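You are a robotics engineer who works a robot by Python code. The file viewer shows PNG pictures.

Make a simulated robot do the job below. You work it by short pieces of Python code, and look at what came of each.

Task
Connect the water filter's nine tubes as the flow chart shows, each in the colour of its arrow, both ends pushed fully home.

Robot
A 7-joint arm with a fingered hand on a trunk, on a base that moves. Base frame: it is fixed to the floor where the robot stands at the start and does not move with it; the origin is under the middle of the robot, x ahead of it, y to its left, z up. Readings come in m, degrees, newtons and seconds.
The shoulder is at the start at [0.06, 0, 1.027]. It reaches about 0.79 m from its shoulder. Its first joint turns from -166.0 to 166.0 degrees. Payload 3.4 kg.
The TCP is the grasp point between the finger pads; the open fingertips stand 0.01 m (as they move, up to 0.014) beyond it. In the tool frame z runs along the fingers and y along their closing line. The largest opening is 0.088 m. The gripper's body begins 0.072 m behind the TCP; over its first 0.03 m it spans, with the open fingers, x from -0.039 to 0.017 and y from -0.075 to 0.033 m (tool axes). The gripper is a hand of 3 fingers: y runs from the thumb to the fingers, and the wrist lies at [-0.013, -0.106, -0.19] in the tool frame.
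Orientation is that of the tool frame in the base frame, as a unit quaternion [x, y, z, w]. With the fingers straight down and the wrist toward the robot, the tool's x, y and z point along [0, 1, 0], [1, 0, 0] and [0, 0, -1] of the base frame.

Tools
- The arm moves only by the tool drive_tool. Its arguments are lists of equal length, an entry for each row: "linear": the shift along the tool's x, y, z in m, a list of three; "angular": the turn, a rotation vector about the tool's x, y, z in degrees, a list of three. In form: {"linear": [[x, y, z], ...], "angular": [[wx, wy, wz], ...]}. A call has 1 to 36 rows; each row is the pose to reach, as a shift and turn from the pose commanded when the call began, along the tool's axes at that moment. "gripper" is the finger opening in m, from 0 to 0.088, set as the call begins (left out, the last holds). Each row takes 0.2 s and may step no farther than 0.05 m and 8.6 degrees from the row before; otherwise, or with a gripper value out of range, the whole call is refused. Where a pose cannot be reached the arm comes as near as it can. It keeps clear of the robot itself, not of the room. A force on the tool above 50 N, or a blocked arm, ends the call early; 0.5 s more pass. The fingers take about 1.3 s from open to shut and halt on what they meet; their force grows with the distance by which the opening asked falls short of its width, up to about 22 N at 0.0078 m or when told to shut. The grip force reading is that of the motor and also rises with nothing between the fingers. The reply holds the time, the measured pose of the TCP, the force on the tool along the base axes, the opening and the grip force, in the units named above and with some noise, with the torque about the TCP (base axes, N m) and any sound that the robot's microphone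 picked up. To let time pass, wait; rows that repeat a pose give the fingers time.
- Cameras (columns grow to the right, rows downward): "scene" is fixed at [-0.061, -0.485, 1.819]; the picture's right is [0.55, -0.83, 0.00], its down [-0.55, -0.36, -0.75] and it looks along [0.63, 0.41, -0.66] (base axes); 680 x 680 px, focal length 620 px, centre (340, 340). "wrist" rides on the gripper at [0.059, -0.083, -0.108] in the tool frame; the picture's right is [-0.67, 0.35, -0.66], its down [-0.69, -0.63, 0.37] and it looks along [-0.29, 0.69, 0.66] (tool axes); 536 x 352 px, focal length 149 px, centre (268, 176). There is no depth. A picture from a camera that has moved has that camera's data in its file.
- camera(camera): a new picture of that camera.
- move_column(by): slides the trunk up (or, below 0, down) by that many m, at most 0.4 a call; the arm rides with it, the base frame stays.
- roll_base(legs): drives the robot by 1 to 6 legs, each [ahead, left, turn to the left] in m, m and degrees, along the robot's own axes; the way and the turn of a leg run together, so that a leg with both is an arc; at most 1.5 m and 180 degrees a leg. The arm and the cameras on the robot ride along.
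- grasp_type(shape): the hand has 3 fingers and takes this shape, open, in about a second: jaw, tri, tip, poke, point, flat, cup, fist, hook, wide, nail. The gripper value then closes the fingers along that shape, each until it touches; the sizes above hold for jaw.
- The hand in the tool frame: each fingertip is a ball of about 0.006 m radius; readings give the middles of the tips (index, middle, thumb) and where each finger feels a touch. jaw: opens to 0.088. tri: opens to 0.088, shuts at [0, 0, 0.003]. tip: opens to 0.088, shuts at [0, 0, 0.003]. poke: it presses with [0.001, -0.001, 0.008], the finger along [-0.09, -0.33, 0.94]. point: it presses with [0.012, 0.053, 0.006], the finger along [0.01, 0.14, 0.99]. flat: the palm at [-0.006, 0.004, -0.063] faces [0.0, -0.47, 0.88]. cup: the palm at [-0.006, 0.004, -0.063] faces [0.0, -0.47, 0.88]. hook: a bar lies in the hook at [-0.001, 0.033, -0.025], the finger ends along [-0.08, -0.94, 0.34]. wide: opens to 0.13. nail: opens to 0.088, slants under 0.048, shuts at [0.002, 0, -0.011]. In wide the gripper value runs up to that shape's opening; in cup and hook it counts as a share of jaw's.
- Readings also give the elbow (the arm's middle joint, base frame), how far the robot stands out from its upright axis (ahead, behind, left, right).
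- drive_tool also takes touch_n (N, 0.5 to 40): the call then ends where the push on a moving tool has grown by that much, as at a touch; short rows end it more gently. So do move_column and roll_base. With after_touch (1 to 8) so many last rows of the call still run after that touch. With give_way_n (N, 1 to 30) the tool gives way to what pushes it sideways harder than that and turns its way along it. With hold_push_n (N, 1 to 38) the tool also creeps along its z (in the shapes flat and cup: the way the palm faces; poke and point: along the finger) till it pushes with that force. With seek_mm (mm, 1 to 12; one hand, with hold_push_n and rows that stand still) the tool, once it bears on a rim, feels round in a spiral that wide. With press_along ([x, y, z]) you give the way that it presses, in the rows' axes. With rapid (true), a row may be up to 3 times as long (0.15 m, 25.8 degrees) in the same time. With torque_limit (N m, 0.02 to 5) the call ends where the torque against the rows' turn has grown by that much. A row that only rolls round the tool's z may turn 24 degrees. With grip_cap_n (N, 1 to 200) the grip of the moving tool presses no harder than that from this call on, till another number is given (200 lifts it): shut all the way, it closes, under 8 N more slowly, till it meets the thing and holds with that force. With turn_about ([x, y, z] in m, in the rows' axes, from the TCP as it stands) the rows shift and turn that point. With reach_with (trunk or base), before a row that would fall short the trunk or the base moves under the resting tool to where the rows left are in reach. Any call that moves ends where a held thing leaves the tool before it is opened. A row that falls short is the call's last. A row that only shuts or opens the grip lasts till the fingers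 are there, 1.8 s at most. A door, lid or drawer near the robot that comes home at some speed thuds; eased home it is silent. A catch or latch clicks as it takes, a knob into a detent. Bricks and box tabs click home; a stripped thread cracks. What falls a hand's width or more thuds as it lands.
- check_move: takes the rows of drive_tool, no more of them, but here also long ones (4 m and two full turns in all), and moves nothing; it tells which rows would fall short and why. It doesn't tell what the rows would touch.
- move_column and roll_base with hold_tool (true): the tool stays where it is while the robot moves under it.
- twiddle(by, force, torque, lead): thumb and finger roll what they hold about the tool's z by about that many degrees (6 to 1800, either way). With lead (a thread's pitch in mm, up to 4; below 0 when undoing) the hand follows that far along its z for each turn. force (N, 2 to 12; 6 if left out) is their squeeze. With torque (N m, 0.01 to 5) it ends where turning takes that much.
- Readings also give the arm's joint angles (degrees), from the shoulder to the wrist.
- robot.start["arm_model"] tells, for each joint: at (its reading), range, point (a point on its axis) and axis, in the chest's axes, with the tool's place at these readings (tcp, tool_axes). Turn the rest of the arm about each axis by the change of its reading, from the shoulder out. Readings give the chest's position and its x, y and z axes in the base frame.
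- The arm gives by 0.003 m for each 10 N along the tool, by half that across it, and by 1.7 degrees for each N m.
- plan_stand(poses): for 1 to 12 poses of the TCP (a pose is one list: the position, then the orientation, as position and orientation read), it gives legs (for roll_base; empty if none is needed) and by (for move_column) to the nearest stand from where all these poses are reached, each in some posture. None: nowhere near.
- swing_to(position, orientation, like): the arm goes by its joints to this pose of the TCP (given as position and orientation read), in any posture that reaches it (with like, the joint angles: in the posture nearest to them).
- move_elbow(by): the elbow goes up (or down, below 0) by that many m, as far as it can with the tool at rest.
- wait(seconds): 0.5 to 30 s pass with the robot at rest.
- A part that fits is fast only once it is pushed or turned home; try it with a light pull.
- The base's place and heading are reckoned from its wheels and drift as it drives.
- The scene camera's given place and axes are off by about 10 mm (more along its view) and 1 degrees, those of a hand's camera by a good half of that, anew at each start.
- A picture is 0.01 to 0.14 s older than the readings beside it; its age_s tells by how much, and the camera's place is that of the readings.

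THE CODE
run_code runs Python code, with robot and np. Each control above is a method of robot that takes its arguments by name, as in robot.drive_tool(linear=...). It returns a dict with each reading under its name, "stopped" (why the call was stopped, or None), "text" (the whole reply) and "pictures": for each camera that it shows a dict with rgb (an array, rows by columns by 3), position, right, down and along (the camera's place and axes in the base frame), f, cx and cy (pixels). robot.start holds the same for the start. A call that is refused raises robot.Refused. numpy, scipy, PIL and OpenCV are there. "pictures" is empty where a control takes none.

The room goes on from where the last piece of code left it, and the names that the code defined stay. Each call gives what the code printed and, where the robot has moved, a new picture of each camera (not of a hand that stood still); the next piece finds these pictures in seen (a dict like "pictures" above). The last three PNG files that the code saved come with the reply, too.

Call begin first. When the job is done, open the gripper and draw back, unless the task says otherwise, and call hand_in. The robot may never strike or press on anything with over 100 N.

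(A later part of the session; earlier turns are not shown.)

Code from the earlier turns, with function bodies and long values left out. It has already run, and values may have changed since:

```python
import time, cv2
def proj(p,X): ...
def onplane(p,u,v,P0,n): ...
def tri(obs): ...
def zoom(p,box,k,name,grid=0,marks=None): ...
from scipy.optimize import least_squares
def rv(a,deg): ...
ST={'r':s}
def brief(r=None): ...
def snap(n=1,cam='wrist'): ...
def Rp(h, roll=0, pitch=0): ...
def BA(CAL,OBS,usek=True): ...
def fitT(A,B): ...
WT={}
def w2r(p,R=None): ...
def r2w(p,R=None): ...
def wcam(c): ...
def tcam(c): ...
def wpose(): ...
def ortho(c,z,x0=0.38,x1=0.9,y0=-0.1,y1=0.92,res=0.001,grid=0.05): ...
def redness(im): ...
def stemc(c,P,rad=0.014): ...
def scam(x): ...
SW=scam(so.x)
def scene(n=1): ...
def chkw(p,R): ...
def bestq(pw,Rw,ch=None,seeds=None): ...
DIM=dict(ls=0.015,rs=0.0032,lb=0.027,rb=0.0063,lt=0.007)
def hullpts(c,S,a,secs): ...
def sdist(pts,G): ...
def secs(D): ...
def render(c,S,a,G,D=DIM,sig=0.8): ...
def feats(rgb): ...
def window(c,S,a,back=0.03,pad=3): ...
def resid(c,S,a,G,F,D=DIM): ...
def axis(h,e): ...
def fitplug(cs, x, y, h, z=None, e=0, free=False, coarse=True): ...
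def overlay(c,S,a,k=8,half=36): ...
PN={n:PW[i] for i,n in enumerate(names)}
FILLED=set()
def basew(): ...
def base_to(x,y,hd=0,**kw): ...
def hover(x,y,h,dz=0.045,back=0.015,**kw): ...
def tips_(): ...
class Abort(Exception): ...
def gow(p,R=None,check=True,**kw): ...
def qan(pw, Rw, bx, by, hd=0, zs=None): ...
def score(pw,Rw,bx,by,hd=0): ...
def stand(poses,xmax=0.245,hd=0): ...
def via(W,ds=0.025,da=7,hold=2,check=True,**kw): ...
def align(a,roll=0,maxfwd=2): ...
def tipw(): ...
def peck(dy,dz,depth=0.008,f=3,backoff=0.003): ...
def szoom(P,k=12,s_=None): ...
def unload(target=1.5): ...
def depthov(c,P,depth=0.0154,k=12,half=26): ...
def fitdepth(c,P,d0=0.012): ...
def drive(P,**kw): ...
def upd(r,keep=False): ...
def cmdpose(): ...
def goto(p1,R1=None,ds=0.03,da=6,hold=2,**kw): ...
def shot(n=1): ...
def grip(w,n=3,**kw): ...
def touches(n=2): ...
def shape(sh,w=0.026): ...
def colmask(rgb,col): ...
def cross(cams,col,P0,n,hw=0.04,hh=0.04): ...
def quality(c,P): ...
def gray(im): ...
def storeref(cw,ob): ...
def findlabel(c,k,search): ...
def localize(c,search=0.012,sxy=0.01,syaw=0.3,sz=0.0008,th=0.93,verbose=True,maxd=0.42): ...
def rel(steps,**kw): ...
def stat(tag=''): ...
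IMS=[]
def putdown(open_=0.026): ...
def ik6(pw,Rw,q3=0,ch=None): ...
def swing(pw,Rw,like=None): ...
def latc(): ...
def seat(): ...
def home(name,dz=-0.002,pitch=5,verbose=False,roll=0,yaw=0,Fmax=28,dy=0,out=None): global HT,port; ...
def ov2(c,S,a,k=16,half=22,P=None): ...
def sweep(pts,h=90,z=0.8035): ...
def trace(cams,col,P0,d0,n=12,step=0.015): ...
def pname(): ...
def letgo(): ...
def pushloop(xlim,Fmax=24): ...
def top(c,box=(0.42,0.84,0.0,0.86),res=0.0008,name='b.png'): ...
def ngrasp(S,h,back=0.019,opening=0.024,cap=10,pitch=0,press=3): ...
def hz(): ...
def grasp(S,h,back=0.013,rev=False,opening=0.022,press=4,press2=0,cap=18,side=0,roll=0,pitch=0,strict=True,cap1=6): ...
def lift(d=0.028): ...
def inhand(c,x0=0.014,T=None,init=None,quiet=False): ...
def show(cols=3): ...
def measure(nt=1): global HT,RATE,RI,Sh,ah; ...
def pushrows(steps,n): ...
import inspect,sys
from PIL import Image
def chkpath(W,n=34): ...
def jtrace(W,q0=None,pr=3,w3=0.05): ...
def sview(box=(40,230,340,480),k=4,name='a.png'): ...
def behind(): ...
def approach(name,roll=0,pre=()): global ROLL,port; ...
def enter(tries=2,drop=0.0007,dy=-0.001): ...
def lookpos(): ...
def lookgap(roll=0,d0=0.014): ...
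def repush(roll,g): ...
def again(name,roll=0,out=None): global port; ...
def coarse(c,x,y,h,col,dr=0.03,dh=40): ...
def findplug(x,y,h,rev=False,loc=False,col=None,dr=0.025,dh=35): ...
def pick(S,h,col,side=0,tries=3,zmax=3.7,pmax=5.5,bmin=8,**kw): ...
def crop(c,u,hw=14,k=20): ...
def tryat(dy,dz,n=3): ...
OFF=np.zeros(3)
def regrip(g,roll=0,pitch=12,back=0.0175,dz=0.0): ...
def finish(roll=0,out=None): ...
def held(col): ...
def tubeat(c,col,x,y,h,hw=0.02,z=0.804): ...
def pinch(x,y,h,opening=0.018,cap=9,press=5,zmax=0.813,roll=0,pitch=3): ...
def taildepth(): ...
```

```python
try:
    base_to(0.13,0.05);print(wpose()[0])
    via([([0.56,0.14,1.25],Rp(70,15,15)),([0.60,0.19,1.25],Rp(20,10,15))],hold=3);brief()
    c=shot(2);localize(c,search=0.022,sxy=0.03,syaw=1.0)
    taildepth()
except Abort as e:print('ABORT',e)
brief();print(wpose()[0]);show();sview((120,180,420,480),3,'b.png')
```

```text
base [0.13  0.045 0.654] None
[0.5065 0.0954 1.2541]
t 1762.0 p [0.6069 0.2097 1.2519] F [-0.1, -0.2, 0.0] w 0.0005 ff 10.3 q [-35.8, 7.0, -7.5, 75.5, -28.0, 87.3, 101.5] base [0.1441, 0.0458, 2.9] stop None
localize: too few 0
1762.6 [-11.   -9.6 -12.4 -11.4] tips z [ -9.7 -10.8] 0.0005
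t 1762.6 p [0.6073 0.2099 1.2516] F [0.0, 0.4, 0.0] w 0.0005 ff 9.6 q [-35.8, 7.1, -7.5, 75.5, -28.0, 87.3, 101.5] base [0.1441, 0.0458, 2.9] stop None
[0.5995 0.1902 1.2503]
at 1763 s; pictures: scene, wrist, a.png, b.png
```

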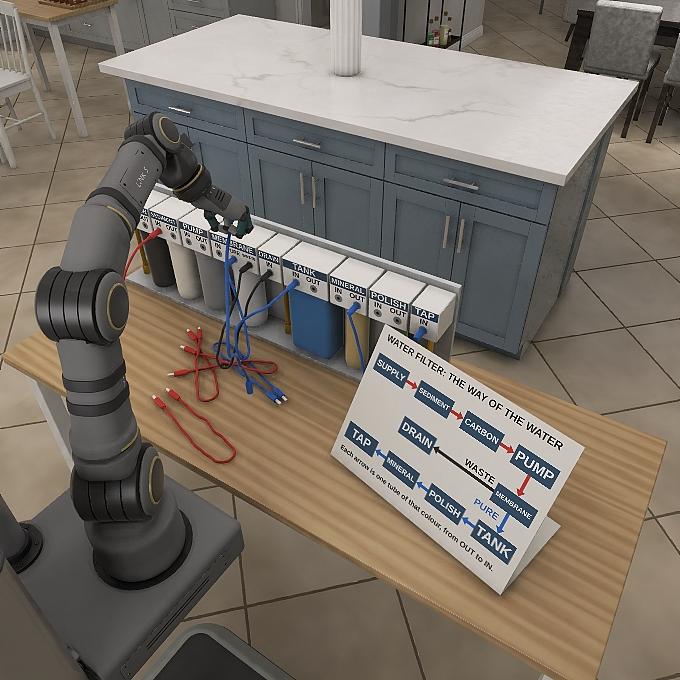

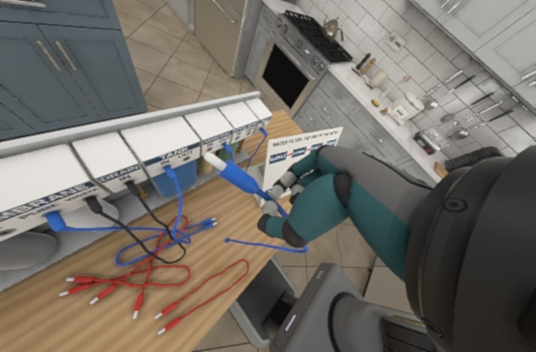

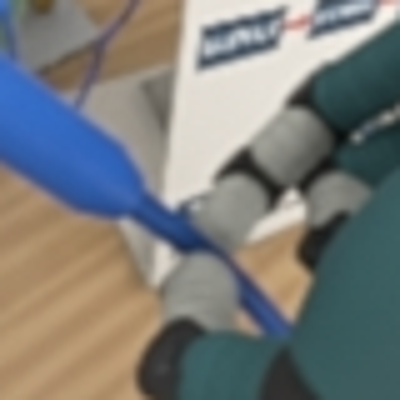

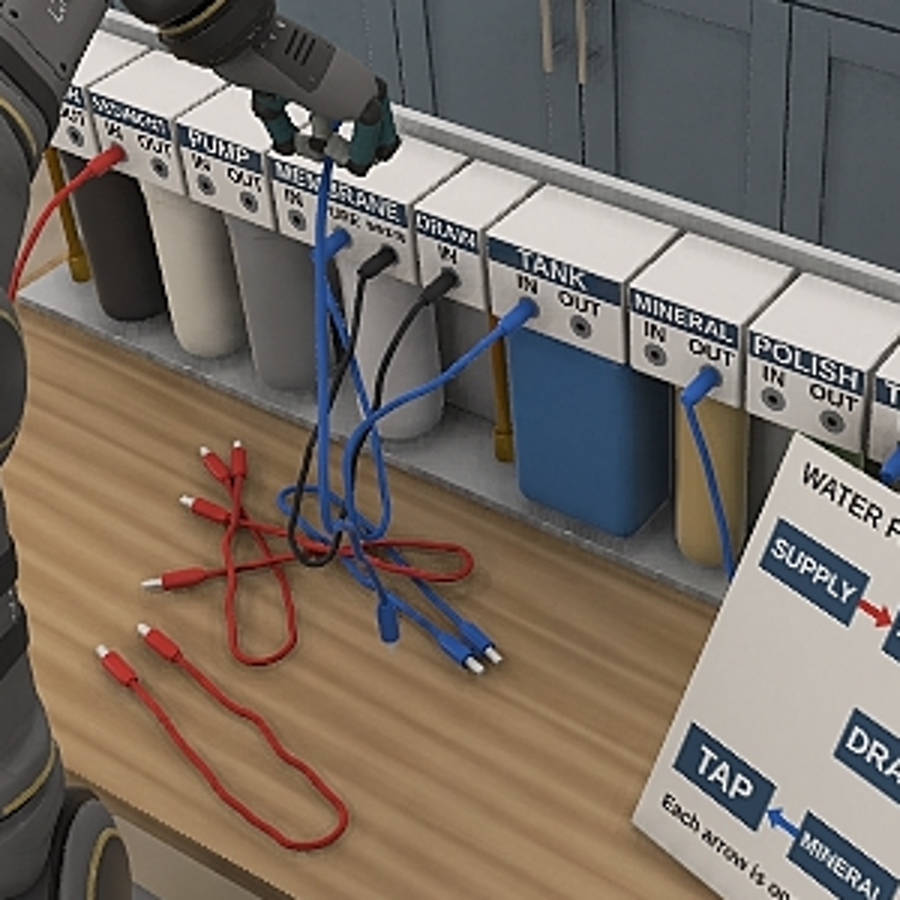

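```python
try:
    X,e=tri([(scene(),250,394),(wcam(c),226,240)]);print(X,e);d=X-wpose()[0];print(d)
    base_to(0.22,0.02,hold_tool=True)
    T0=np.array([0.60,0.20,0.803])-d;print(T0)
    via([(T0+[0,0,0.02],Rp(20,10,15),0.012)],hold=5)
    via([(T0+[0.005,-0.012,-0.008],Rp(20,10,15),0.006),(T0+[0.02,-0.07,-0.045],Rp(15,10,12),0.01),([0.68,0.06,1.08],Rp(5,10,10),0.015),([0.69,0.07,1.04],Rp(0,10,10),0.015)],hold=3)
    c=shot(2);localize(c,search=0.022,sxy=0.03,syaw=1.0)
except Abort as e:print('ABORT',e)
brief();print(wpose()[0]);sview((120,180,420,480),3,'b.png')
```

```text
[0.5902 0.1723 0.8883] [array([-4.4612,  1.2158]), array([ 0.4726, -3.41  ])]
[-0.0093 -0.0179 -0.362 ]
base [0.221 0.022 0.954] None
[0.6093 0.2179 1.165 ]
localize: too few 1
t 1775.0 p [0.7038 0.0933 1.0408] F [-0.2, -0.1, -0.3] w 0.0005 ff 9.7 q [-27.7, 13.0, -11.7, 106.7, -29.5, 63.0, 123.8] base [0.2356, 0.0272, 3.2] stop None
[0.6914 0.07   1.0395]
at 1775 s; pictures: scene, wrist, b.png
```

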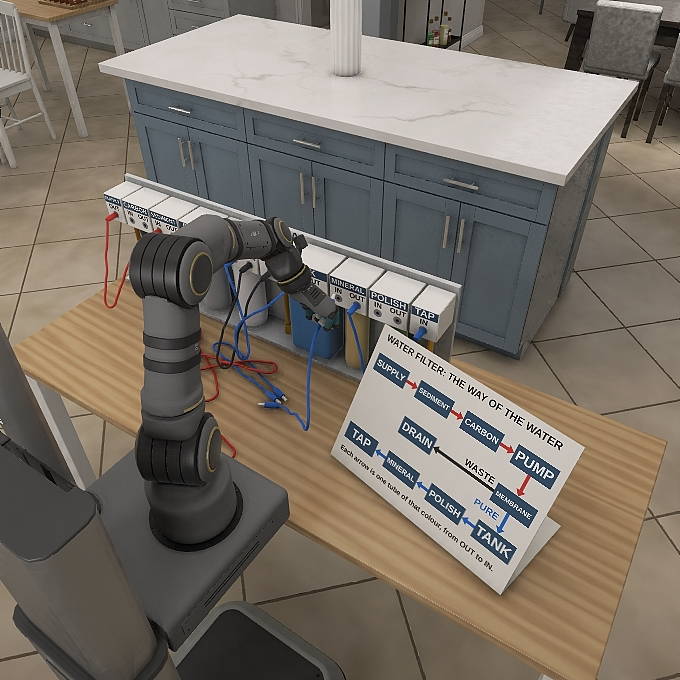

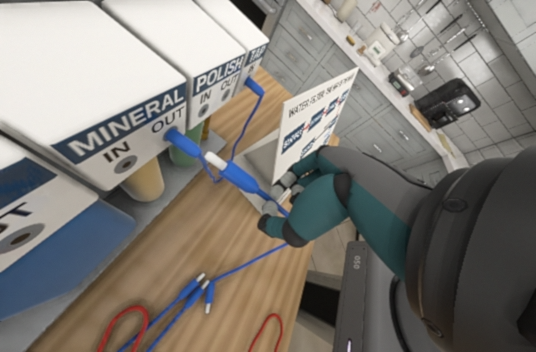

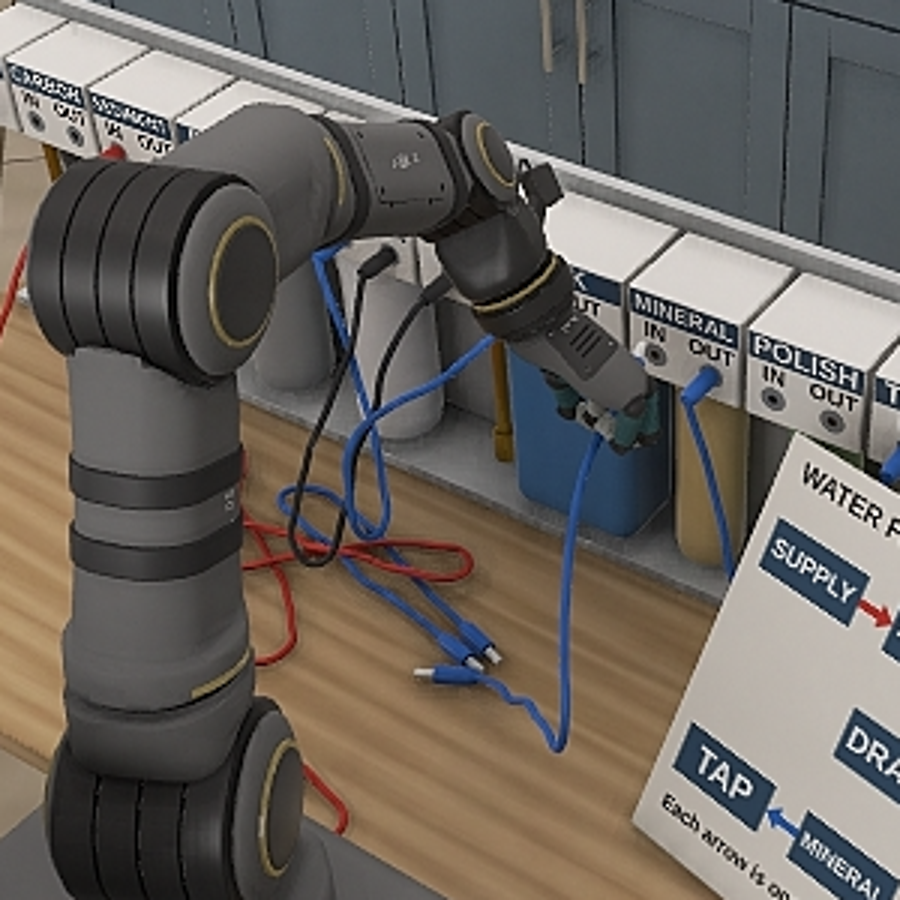

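```python
cw=wcam(c)
obs={'MIN_I':(125.5,165.5),'POL_I':(203.5,111.5),'POL_O':(226.5,96),'TNK_O':(20,238.5)}
for n,u in obs.items():print(n,proj(cw,PN[n]).round(1),u)
def coarse_loc(c,obs):
    W0_=dict(WT);C=np.mean([PN[n] for n in obs],0);Cr=w2r(C)
    def setx(x):
        WT['yaw']=W0_['yaw']+x[2];WT['t']=Cr+np.r_[x[:2],0]/1000-rv([0,0,1],WT['yaw'])@C
    def fun(x):
        setx(x);cw=wcam(c);return np.r_[np.concatenate([proj(cw,PN[n])-np.array(u) for n,u in obs.items()]),x[2]/2]
    so=least_squares(fun,np.zeros(3));setx(so.x);print(so.x,so.fun.round(1))
coarse_loc(c,obs);localize(c,syaw=0.8);print(wpose()[0],basew())
```

```text
MIN_I [129.5 136.3] (125.5, 165.5)
POL_I [205.4  95.6] (203.5, 111.5)
POL_O [227.7  83.7] (226.5, 96)
TNK_O [ 28.7 190.3] (20, 238.5)
[-17.9988  19.1579   2.3719] [ 1.2 -0.8  0.8 -0.6  0.1 -0.6 -0.7  0.7  1.2]
loc ports [13, 15, 16] labels [13, 15, 16, 17] d [ 0.9 -0.2 -0.8  0.1] rms 0.5 yaw 4.77
[0.708  0.0555 1.0403] (np.float64(0.23595180909082786), np.float64(0.02855422810922733), np.float64(-1.5656311323852004))
at 1775 s; pictures: none, as the robot has not moved
```

```python
def inhandN(c,init=(55,-3,-8,0,2),quiet=False):
    ct=tcam(c);T=np.array(ST['r']['fingertips'])*1000;C=(T[0]+T[2])/2
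    def mk(w):return np.array(w[:3])/1000,axis(w[3],w[4])
    v=np.array(init,float)
    def pri(w):
        S,a=mk(w);q=S*1000+a*(C[0]-w[0])/a[0];return [(q[1]-C[1])/0.7,(q[2]-C[2]+0.7)/1.0]
    for pad in (7,4,2.6):
        W=window(ct,*mk(v),pad=pad)
        so=least_squares(lambda w:np.r_[resid(ct,*mk(w),*W)/25,pri(w)],v,loss='soft_l1',max_nfev=25);v=so.x
    S,a=mk(v);ST['ihn']=v
    if not quiet:print('t',ST['r']['time'],'S',v[:3].round(1),'yaw %.1f pitch %.1f'%tuple(v[3:]),'tip',((S+a*DIM['ls'])*1000).round(1),'pri',np.round(pri(v),1))
    return S,a,(ct,S,a)
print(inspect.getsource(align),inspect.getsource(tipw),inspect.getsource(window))
ct=tcam(c);X=onplane(ct,221,166,np.array([0,-0.0027,0]),np.array([0,1.,0]));print(X)
S_,a_,im=inhandN(c,(X[0]*1000,-2.7,X[2]*1000,0,0));IMS.append(im)
gow([0.69,0.095,1.015],Rp(0,10,5));c=shot(3);localize(c)
S_,a_,im=inhandN(c,ST['ihn']);IMS.append(im)
s=scene(3);tip=wpose()[0]+wpose()[1]@(S_+a_*DIM['ls']);print(tip);IMS.append(crop(s,proj(SW,tip)));show()
```

```text
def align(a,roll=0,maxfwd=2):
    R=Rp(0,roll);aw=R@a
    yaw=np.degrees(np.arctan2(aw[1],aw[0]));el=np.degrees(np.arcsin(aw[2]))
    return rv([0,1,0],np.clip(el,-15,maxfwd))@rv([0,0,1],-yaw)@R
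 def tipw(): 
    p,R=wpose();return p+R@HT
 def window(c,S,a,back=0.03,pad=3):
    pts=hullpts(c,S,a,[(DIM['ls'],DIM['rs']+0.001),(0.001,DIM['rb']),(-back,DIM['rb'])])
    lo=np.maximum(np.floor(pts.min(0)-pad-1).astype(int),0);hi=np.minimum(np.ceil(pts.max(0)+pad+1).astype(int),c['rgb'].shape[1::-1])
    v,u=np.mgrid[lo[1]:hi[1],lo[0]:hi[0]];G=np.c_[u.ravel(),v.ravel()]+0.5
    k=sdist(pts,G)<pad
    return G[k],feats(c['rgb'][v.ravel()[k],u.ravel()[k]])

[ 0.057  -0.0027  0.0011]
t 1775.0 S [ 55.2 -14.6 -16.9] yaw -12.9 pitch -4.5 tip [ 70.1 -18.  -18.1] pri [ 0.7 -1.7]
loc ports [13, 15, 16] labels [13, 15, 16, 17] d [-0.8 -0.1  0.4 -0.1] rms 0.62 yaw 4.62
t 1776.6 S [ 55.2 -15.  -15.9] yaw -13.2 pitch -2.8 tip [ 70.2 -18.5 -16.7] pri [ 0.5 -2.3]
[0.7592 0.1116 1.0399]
at 1777 s; pictures: scene, wrist, a.png
```

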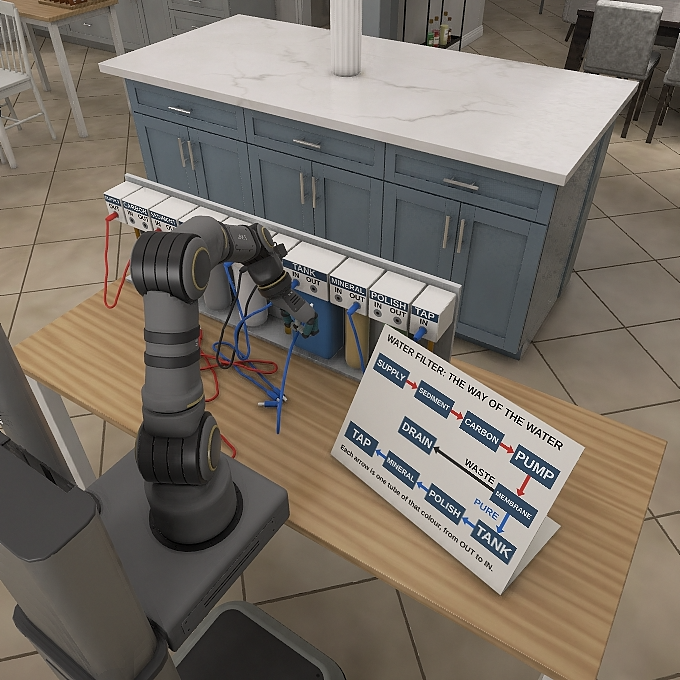

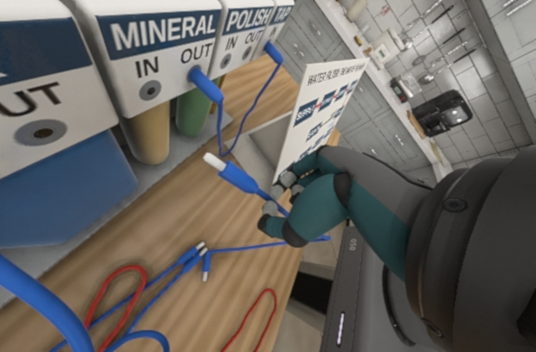

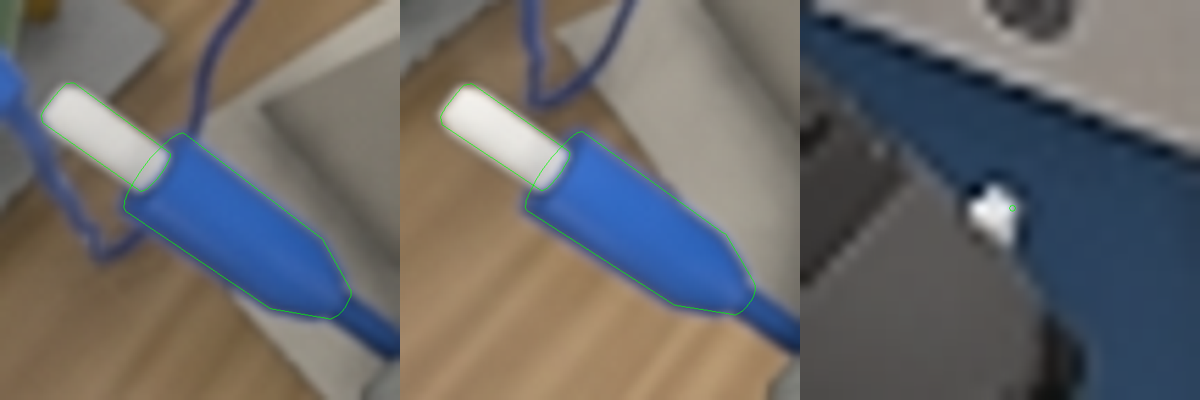

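```python
port=PN['MIN_I'];ROLL=5;HT=S_+a_*DIM['ls']+[0,0,-0.0004];RI=align(a_,ROLL,6)
try:
    A=port-RI@HT;print(A,np.degrees(np.arctan2(RI[1,0],RI[0,0])))
    s0=scene(3);u=proj(SW,port)
    via([(A+[-0.035,0,0],RI,0.01)]);c=shot(2);localize(c);S_,a_,im=inhandN(c,ST['ihn']);IMS.append(im)
    A=port-RI@HT
    via([(A+[-0.005,-0.001,0],RI,0.005)],hold=3);stat()
    IMS.append(crop(s0,u));IMS.append(crop(scene(3),u))
except Abort as e:print('ABORT',e)
brief();show()
```

```text
[0.7517 0.0906 1.0088] -12.90391741151052
loc ports [13, 15] labels [13] d [-0.6  1.1  0.4  0.1] rms 1.48 yaw 4.75
t 1779.0 S [ 54.9 -14.6 -14.9] yaw -13.4 pitch -2.7 tip [ 69.9 -18.1 -15.7] pri [ 1.4 -1.4]
 d [-3.8 -2.1 -0.1] F [0.4, -0.4, 0.1] w 0.0005  
t 1781.0 p [0.7395 0.1306 1.0103] F [0.4, -0.4, 0.1] w 0.0005 ff 9.7 q [-25.9, 40.5, -10.1, 72.2, -20.1, 87.8, 121.7] base [0.2356, 0.0272, 3.2] stop None
at 1781 s; pictures: scene, wrist, a.png
```

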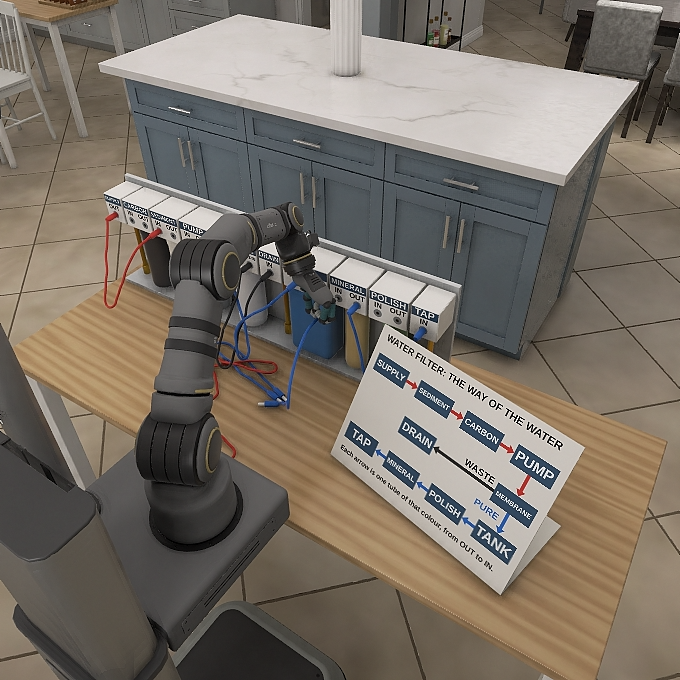

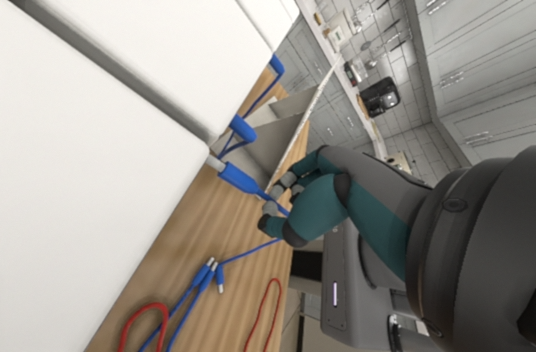

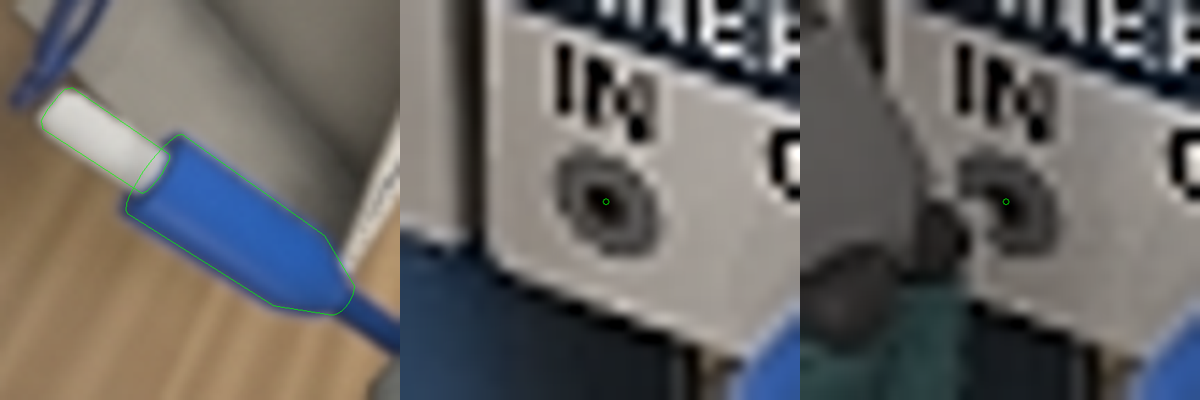

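```python
try:
    d=tryat(-0.003,0.0003,0);IMS.append(crop(scene(3),u));IMS.append(np.array(zoom(snap(),(190,130,300,240),4,None)))
except Abort as e:print('ABORT',e)
brief();show()
```

```text
pre d [-5.1 -3.3 -0.2] F [0.5, 0.4, 0.1] w 0.0005  
t 1784.2 try d [ 7.  -4.6  0.3] F [-2.7, -0.8, -0.6] w 0.0004 stop 
t 1784.2 p [0.7505 0.1287 1.0103] F [-2.7, -0.8, -0.6] w 0.0004 ff 10.3 q [-25.1, 42.6, -10.2, 68.9, -20.0, 88.3, 120.4] base [0.2356, 0.0272, 3.2] stop stopped in row 7: the force on the tool changed by as much as was asked; the commanded pose now lies on the row's line, as far along as the tool got
at 1784 s; pictures: scene, wrist, a.png
```

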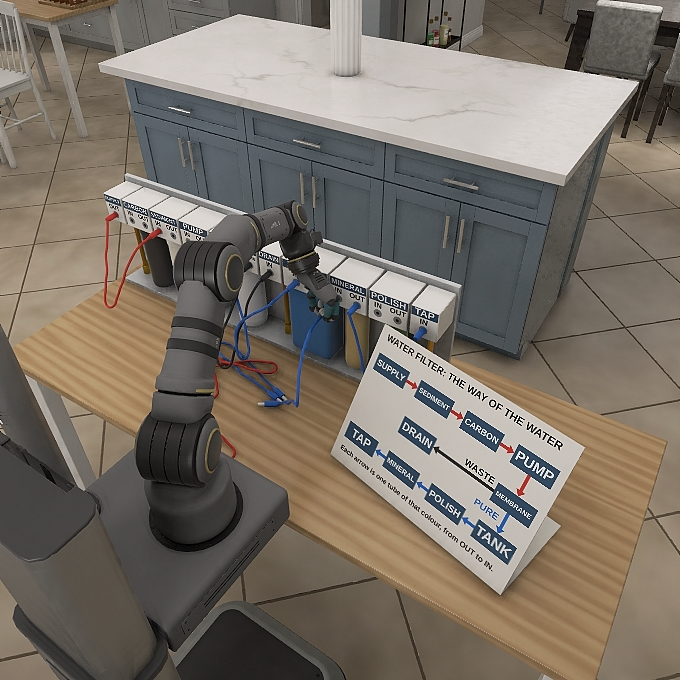

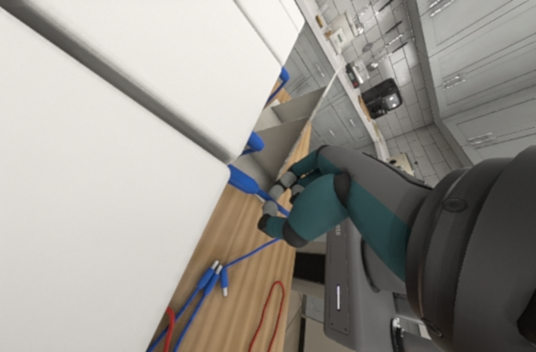

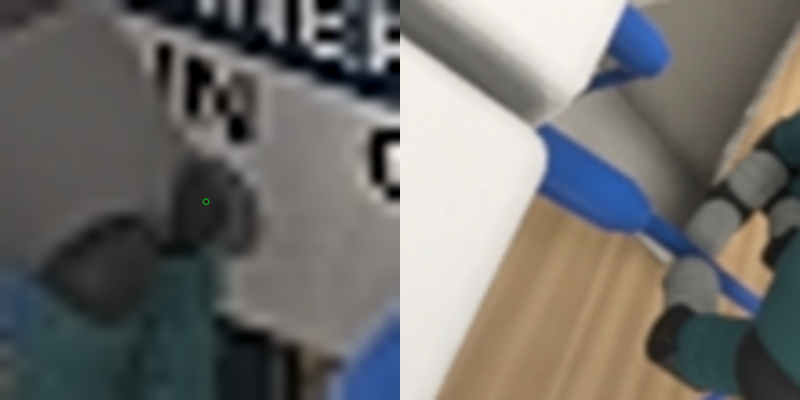

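```python
heard=None
for i in range(8):
    lat=latc();st=0.0025
    r=rel([[st/2,*lat],[st,*lat],[st,*lat],[st,*lat]]);d=stat();IMS.append(np.array(zoom(snap(),(190,130,300,240),4,None)))
    heard=heard or r.get('heard');F=-r['wrist_force'][0]
    if F>16 or d[0]>23 or (heard and F>12):break
show(4)
```

```text
d [ 8.3 -5.3  1.5] F [-3.2, -1.2, -0.4] w 0.0001  
 d [ 9.6 -4.8  0.3] F [-4.4, 0.0, 0.3] w 0.0001  
 d [11.1 -6.2  0.2] F [-7.9, -0.4, -0.5] w 0.0  
 d [14.2 -4.9 -0.1] F [-7.9, 0.1, -0.5] w 0.0  
 d [15.2 -5.5 -1.8] F [-9.1, -1.0, -2.1] w 0.0  
 d [19.4 -5.9 -1.6] F [-7.5, -1.9, -3.5] w 0.0  
 d [22.2 -6.7 -3.1] F [-7.1, -2.7, -3.9] w 0.0  
 d [24.6 -6.  -4.2] F [-7.3, -2.5, -3.7] w 0.0
at 1792 s; pictures: scene, wrist, a.png
```

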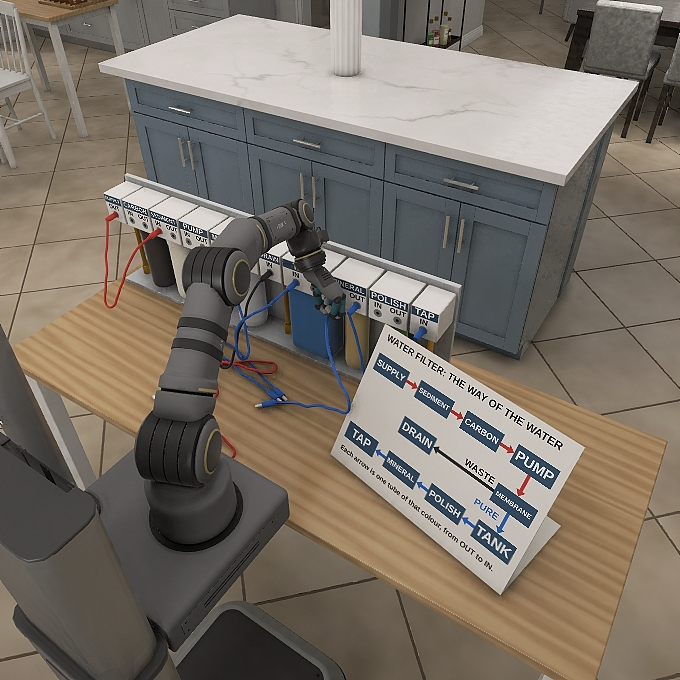

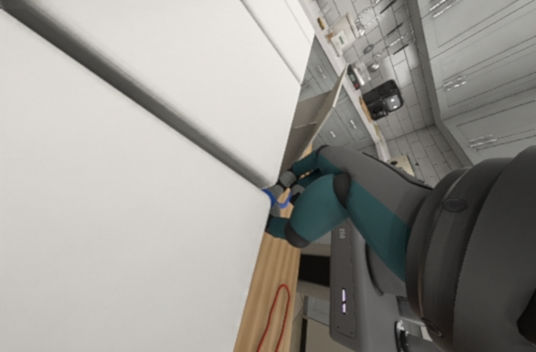

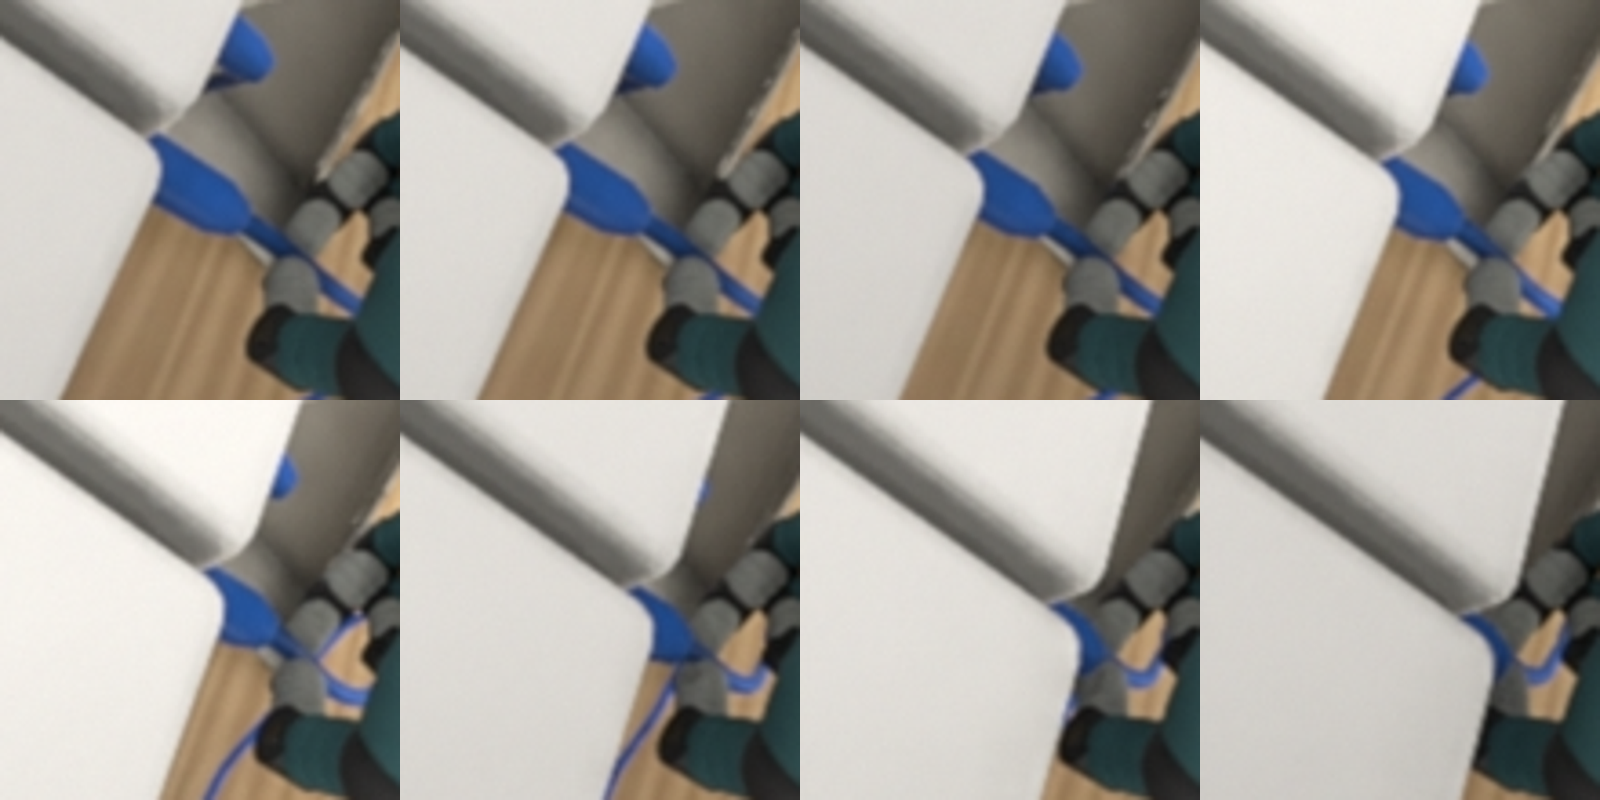

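```python
try:
    FILLED.add('MIN_I');OFF[:]=[0,-0.0015,0]
    rel([[-0.002,0.001,0.001],[-0.004,0.001,0.001],[-0.004,0.001,0.001]]);grip(0.024,3)
    p,R=wpose();via([(p+[-0.003,0,0.03],R,0.01),([0.74,0.09,1.07],Rp(0,10,15))]);shape('tri',0.025)
    c=shot(2);localize(c)
    again('MIN_I',10)
except Abort as e:print('ABORT',e)
brief();show()
```

```text
loc ports [12] labels [12, 13] d [ 1.1 -2.1 -0.7  0. ] rms 0.36 yaw 4.79
gap mm 7.1  (dy 0.4 dz -0.0)
regrip 0.008 [-0.8, 1.3, -0.7] [[7.3, 5.9, 2.9], [-8.4, 4.4, 1.9], [-0.1, -8.4, 1.7]]
-20:[-6, 0, 0] -19:[-10, -1, -1] -18:[-12, -1, 0] -18:[-17, 0, 0] -12:[-10, 1, 0]snap
gap mm 1.4  (dy -0.8 dz 0.1)
MIN_I ('snap', 1.4)
t 1817.1 p [0.7129 0.128  1.0886] F [-0.5, -0.7, -0.4] w 0.0257 ff 0.0 q [-33.0, 10.3, -12.2, 101.9, -30.9, 66.8, 124.8] base [0.2356, 0.0272, 3.2] stop None
at 1817 s; pictures: scene, wrist, a.png
```

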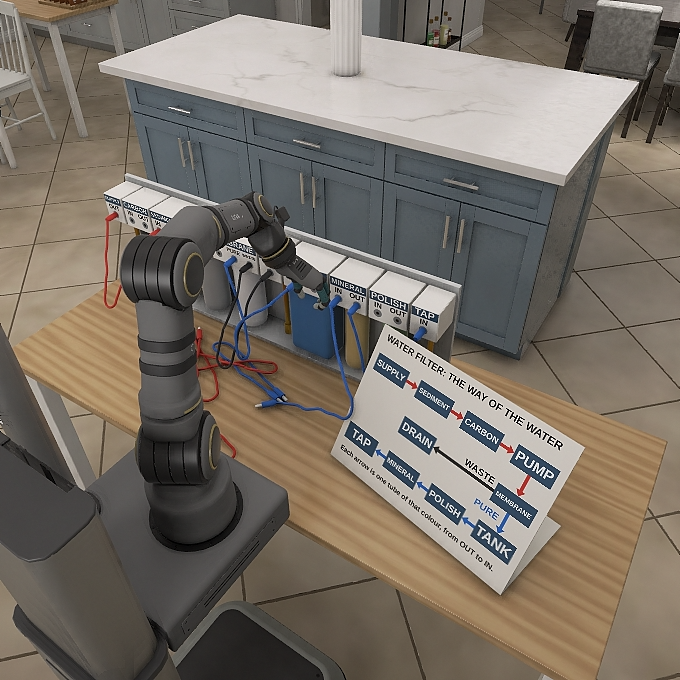

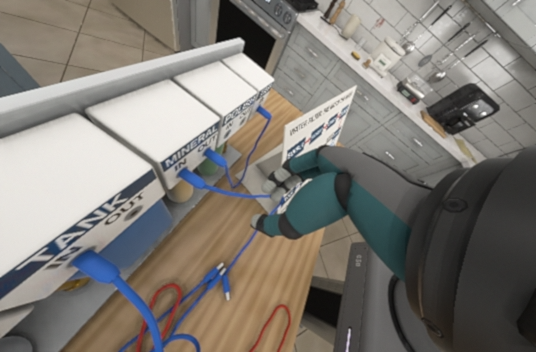

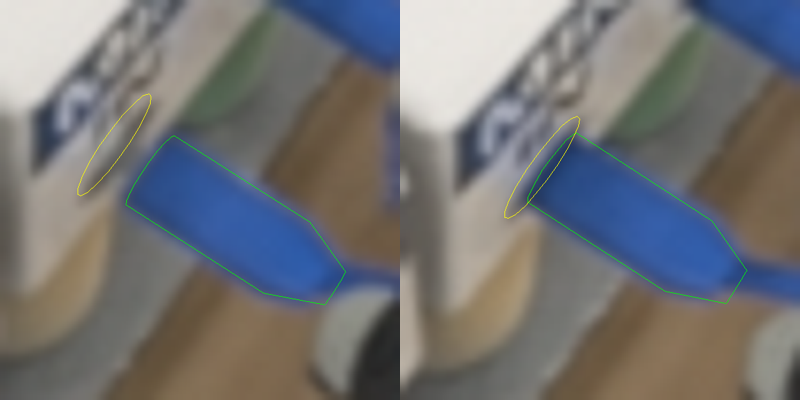

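```python
try:
    again('MIN_I',10)
    via([([0.64,0.11,1.03],Rp(30,15,10)),([0.62,0.11,0.90],Rp(70,15,0))]);brief()
    c=shot(2);localize(c);top(wcam(c),(0.55,0.84,-0.05,0.3),0.0004,'b.png')
except Abort as e:print('ABORT',e)
show()
```

```text
gap mm 1.1  (dy -0.8 dz 0.1)
regrip 0.0068 [1.7, 0.8, 0.0] [[7.6, 6.2, 3.7], [-9.8, 4.6, 2.4], [-1.2, -8.1, 2.2]]
-17:[-4, 0, 1] -14:[-10, 0, 0] -14:[-15, -1, 0] -12:[-15, 0, 0]
gap mm 1.3  (dy -0.0 dz 0.0)
MIN_I ('snap', 1.3)
t 1834.6 p [0.6101 0.1389 0.9013] F [-0.4, -0.3, -0.4] w 0.026 ff 0.1 q [-31.1, 13.9, -11.7, 136.0, -39.4, 16.8, 75.0] base [0.2356, 0.0272, 3.2] stop None
loc ports [15, 16] labels [15, 16, 17] d [-0.8  0.2 -0.2 -0.3] rms 0.93 yaw 4.5
at 1835 s; pictures: scene, wrist, b.png, a.png
```

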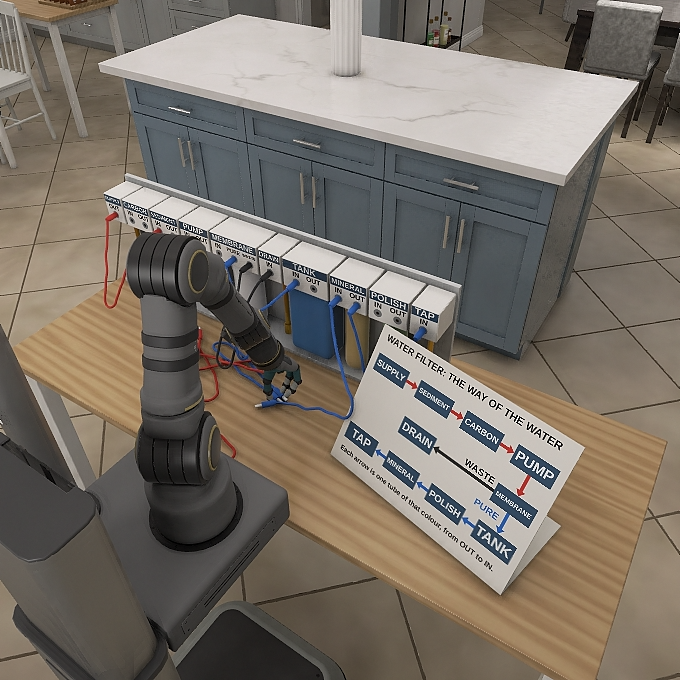

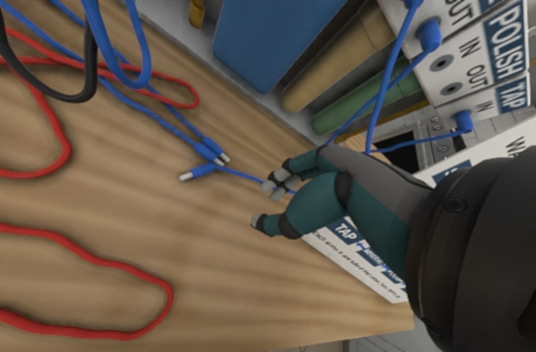

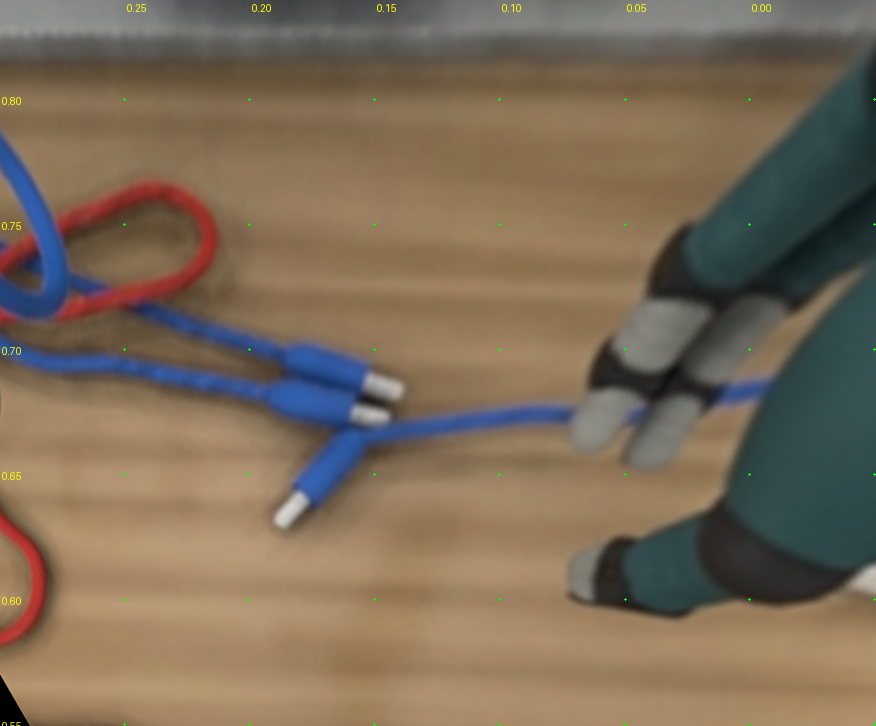

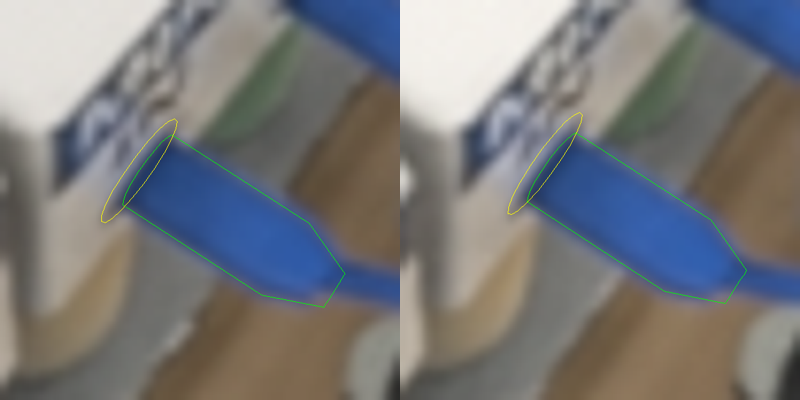

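```python
def npinch(x,y,h,opening=0.018,cap=10,press=3,zmax=0.799,roll=0):
    R=Rp(h,roll,0);P=np.array([x,y,0])-R[:,0]*0.002
    if ST['r']['shape']!='nail':shape('nail',opening)
    via([([P[0],P[1],0.83],R),([P[0],P[1],0.808],R,0.01)],gripper=opening,hold=3)
    gow([P[0],P[1],0.789],R,ds=0.002,touch_n=3,hold=0,check=False);z=wpose()[0][2];print('z %.4f'%z)
    if z>zmax:
        gow([P[0],P[1],0.84],R);raise Abort('landed on something')
    Z=[[0,0,0]]
    r=upd(robot.drive_tool(linear=Z*3,angular=Z*3,gripper=0.0,grip_cap_n=5,hold_push_n=press))
    r=grip(0.0,3,grip_cap_n=cap);T=np.array(r['fingertips'])*1000;print('shut',r['width'],r['finger_force'],'tip gap %.1f'%np.linalg.norm(T[0]-T[2]))
def wz():IMS.append(np.array(zoom(snap(),(170,110,330,270),3,None)))
try:
    c=wcam(c);P,q=tubeat(c,'b',0.670,0.12,97,hw=0.01,z=0.8055);print(P,q)
    npinch(P[0],P[1],97);rel([[0,0,0.004*k] for k in (1,2,3,3)]);wz()
    via([([0.64,0.105,0.808],Rp(90,0,0),0.008),([0.635,0.085,0.80],Rp(88,0,0),0.008)]);wz()
except Abort as e:print('ABORT',e)
brief();show()
```

```text
[0.6712 0.1201] 0.5812033
z 0.7958
shut 0.0 10.1 tip gap 7.9
t 1849.0 p [0.6298 0.1182 0.7999] F [0.5, 0.3, -0.1] w 0.0 ff 9.2 q [-72.8, 61.9, -50.1, 138.8, -22.5, -37.5, 75.3] base [0.2356, 0.0272, 3.2] stop None
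at 1849 s; pictures: scene, wrist, a.png
```

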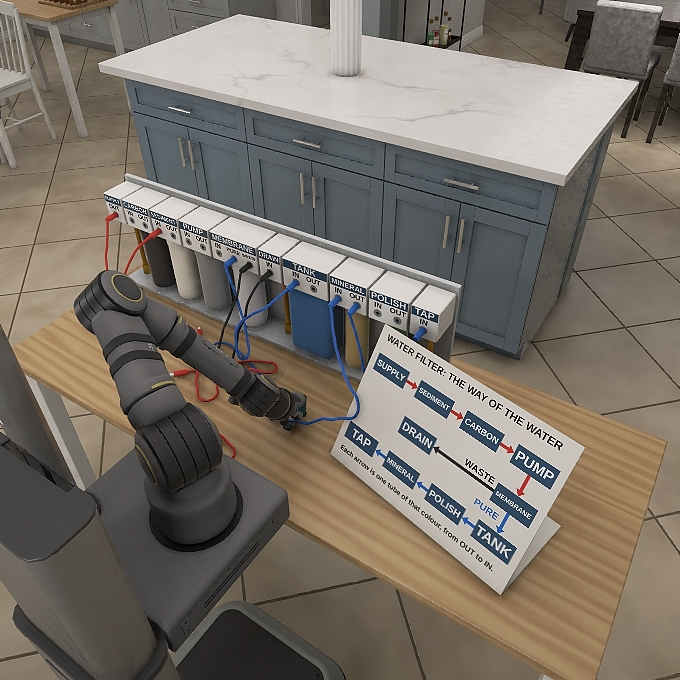

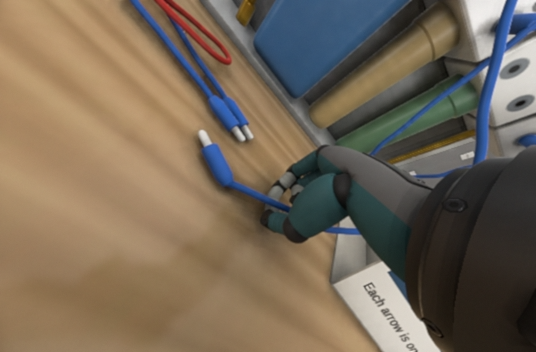

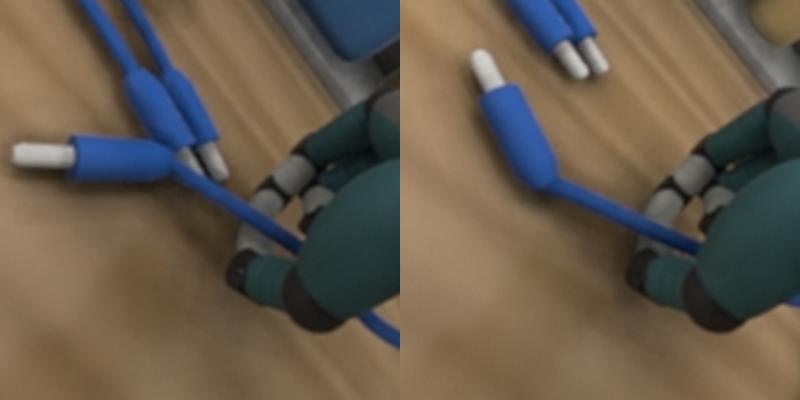

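```python
try:
    via([([0.622,0.08,0.7975],Rp(88,0,0),0.006)]);grip(0.03,3)
    via([([0.622,0.08,0.85],Rp(88,0,0),0.012),([0.63,0.10,0.92],Rp(70,15,0))]);shape('tri',0.025)
    swing(np.array([0.63,0.11,0.90]),Rp(65,5,0));brief()
    c=shot(2);localize(c);c=wcam(c);sc,P,h=coarse(c,0.635,0.15,65,'b',0.02,35);print(sc,P,h)
    S,h=findplug(P[0],P[1],h,col='b',dr=0.008,dh=15);brief()
    print(chkpath([(S-axis(h,0)*0.0155,Rp(h,0,3)),(S-axis(h,0)*0.0155+[0,0,0.03],Rp(h,0,3)),([0.65,0.08,0.96],Rp(35,10,10)),([0.725,0.0,1.028],Rp(0,0,10)),([0.787,0.0,1.022],Rp(0,0,0)),([0.81,-0.05,1.022],Rp(0,0,0))])[:200])
    print(trace([c,scene(2)],'b',[0.79,0.0915,1.022],[-1,-0.2,-0.5],16).round(3)[::2])
except Abort as e:print('ABORT',e)
show()
```

```text
t 1859.5 p [0.6212 0.1419 0.9029] F [-0.8, -0.1, -0.1] w 0.0265 ff 0.1 q [-28.3, 14.3, -2.8, 138.7, -78.9, 23.4, 122.6] base [0.2356, 0.0272, 3.2] stop None
loc ports [15, 16] labels [15, 16, 17] d [-0.   0.5  0.3 -0.1] rms 0.8 yaw 4.41
0.47772378015518197 [0.6398 0.1691 0.8081] 100
coarse 0.58 [0.6376 0.1696 0.8081] 105
ABORT plug not seen
at 1863 s; pictures: scene, wrist
```

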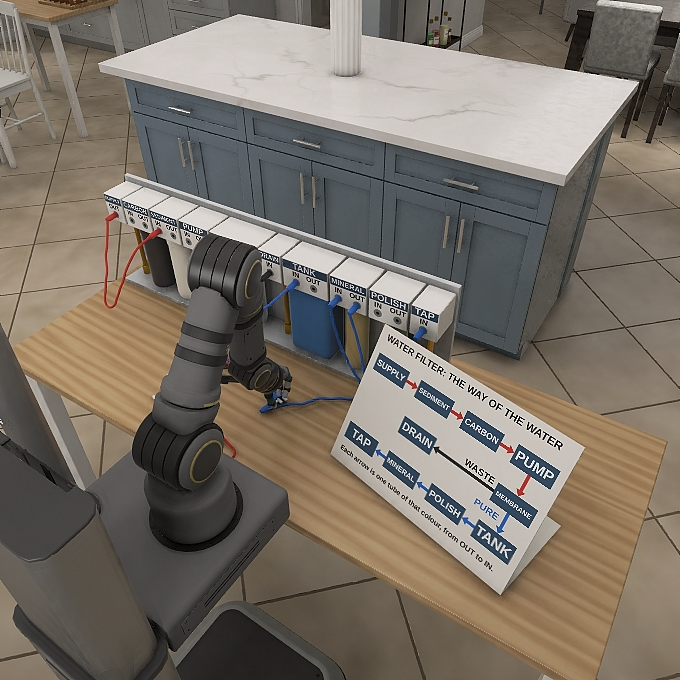

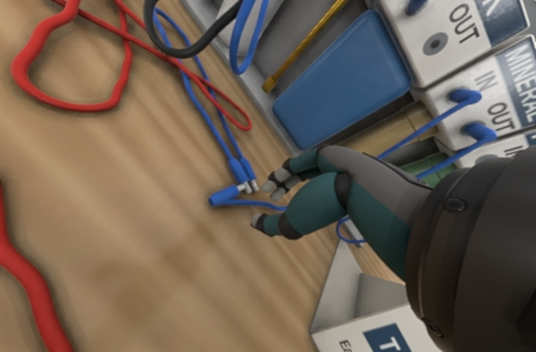

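```python
try:
    gow([0.665,0.085,0.865],Rp(115,0,0));brief()
    c=wcam(shot(2));Image.fromarray(ortho(c,0.806,0.56,0.82,-0.04,0.24,0.0004,0.02)).save('b.png')
except Abort as e:print('ABORT',e)
```

```text
t 1864.1 p [0.6606 0.1185 0.8644] F [-0.8, 0.3, -0.2] w 0.0265 ff 0.0 q [43.9, 36.0, 45.8, 135.2, -165.0, 13.7, 126.8] base [0.2356, 0.0273, 3.2] stop None
at 1865 s; pictures: scene, wrist, b.png
```

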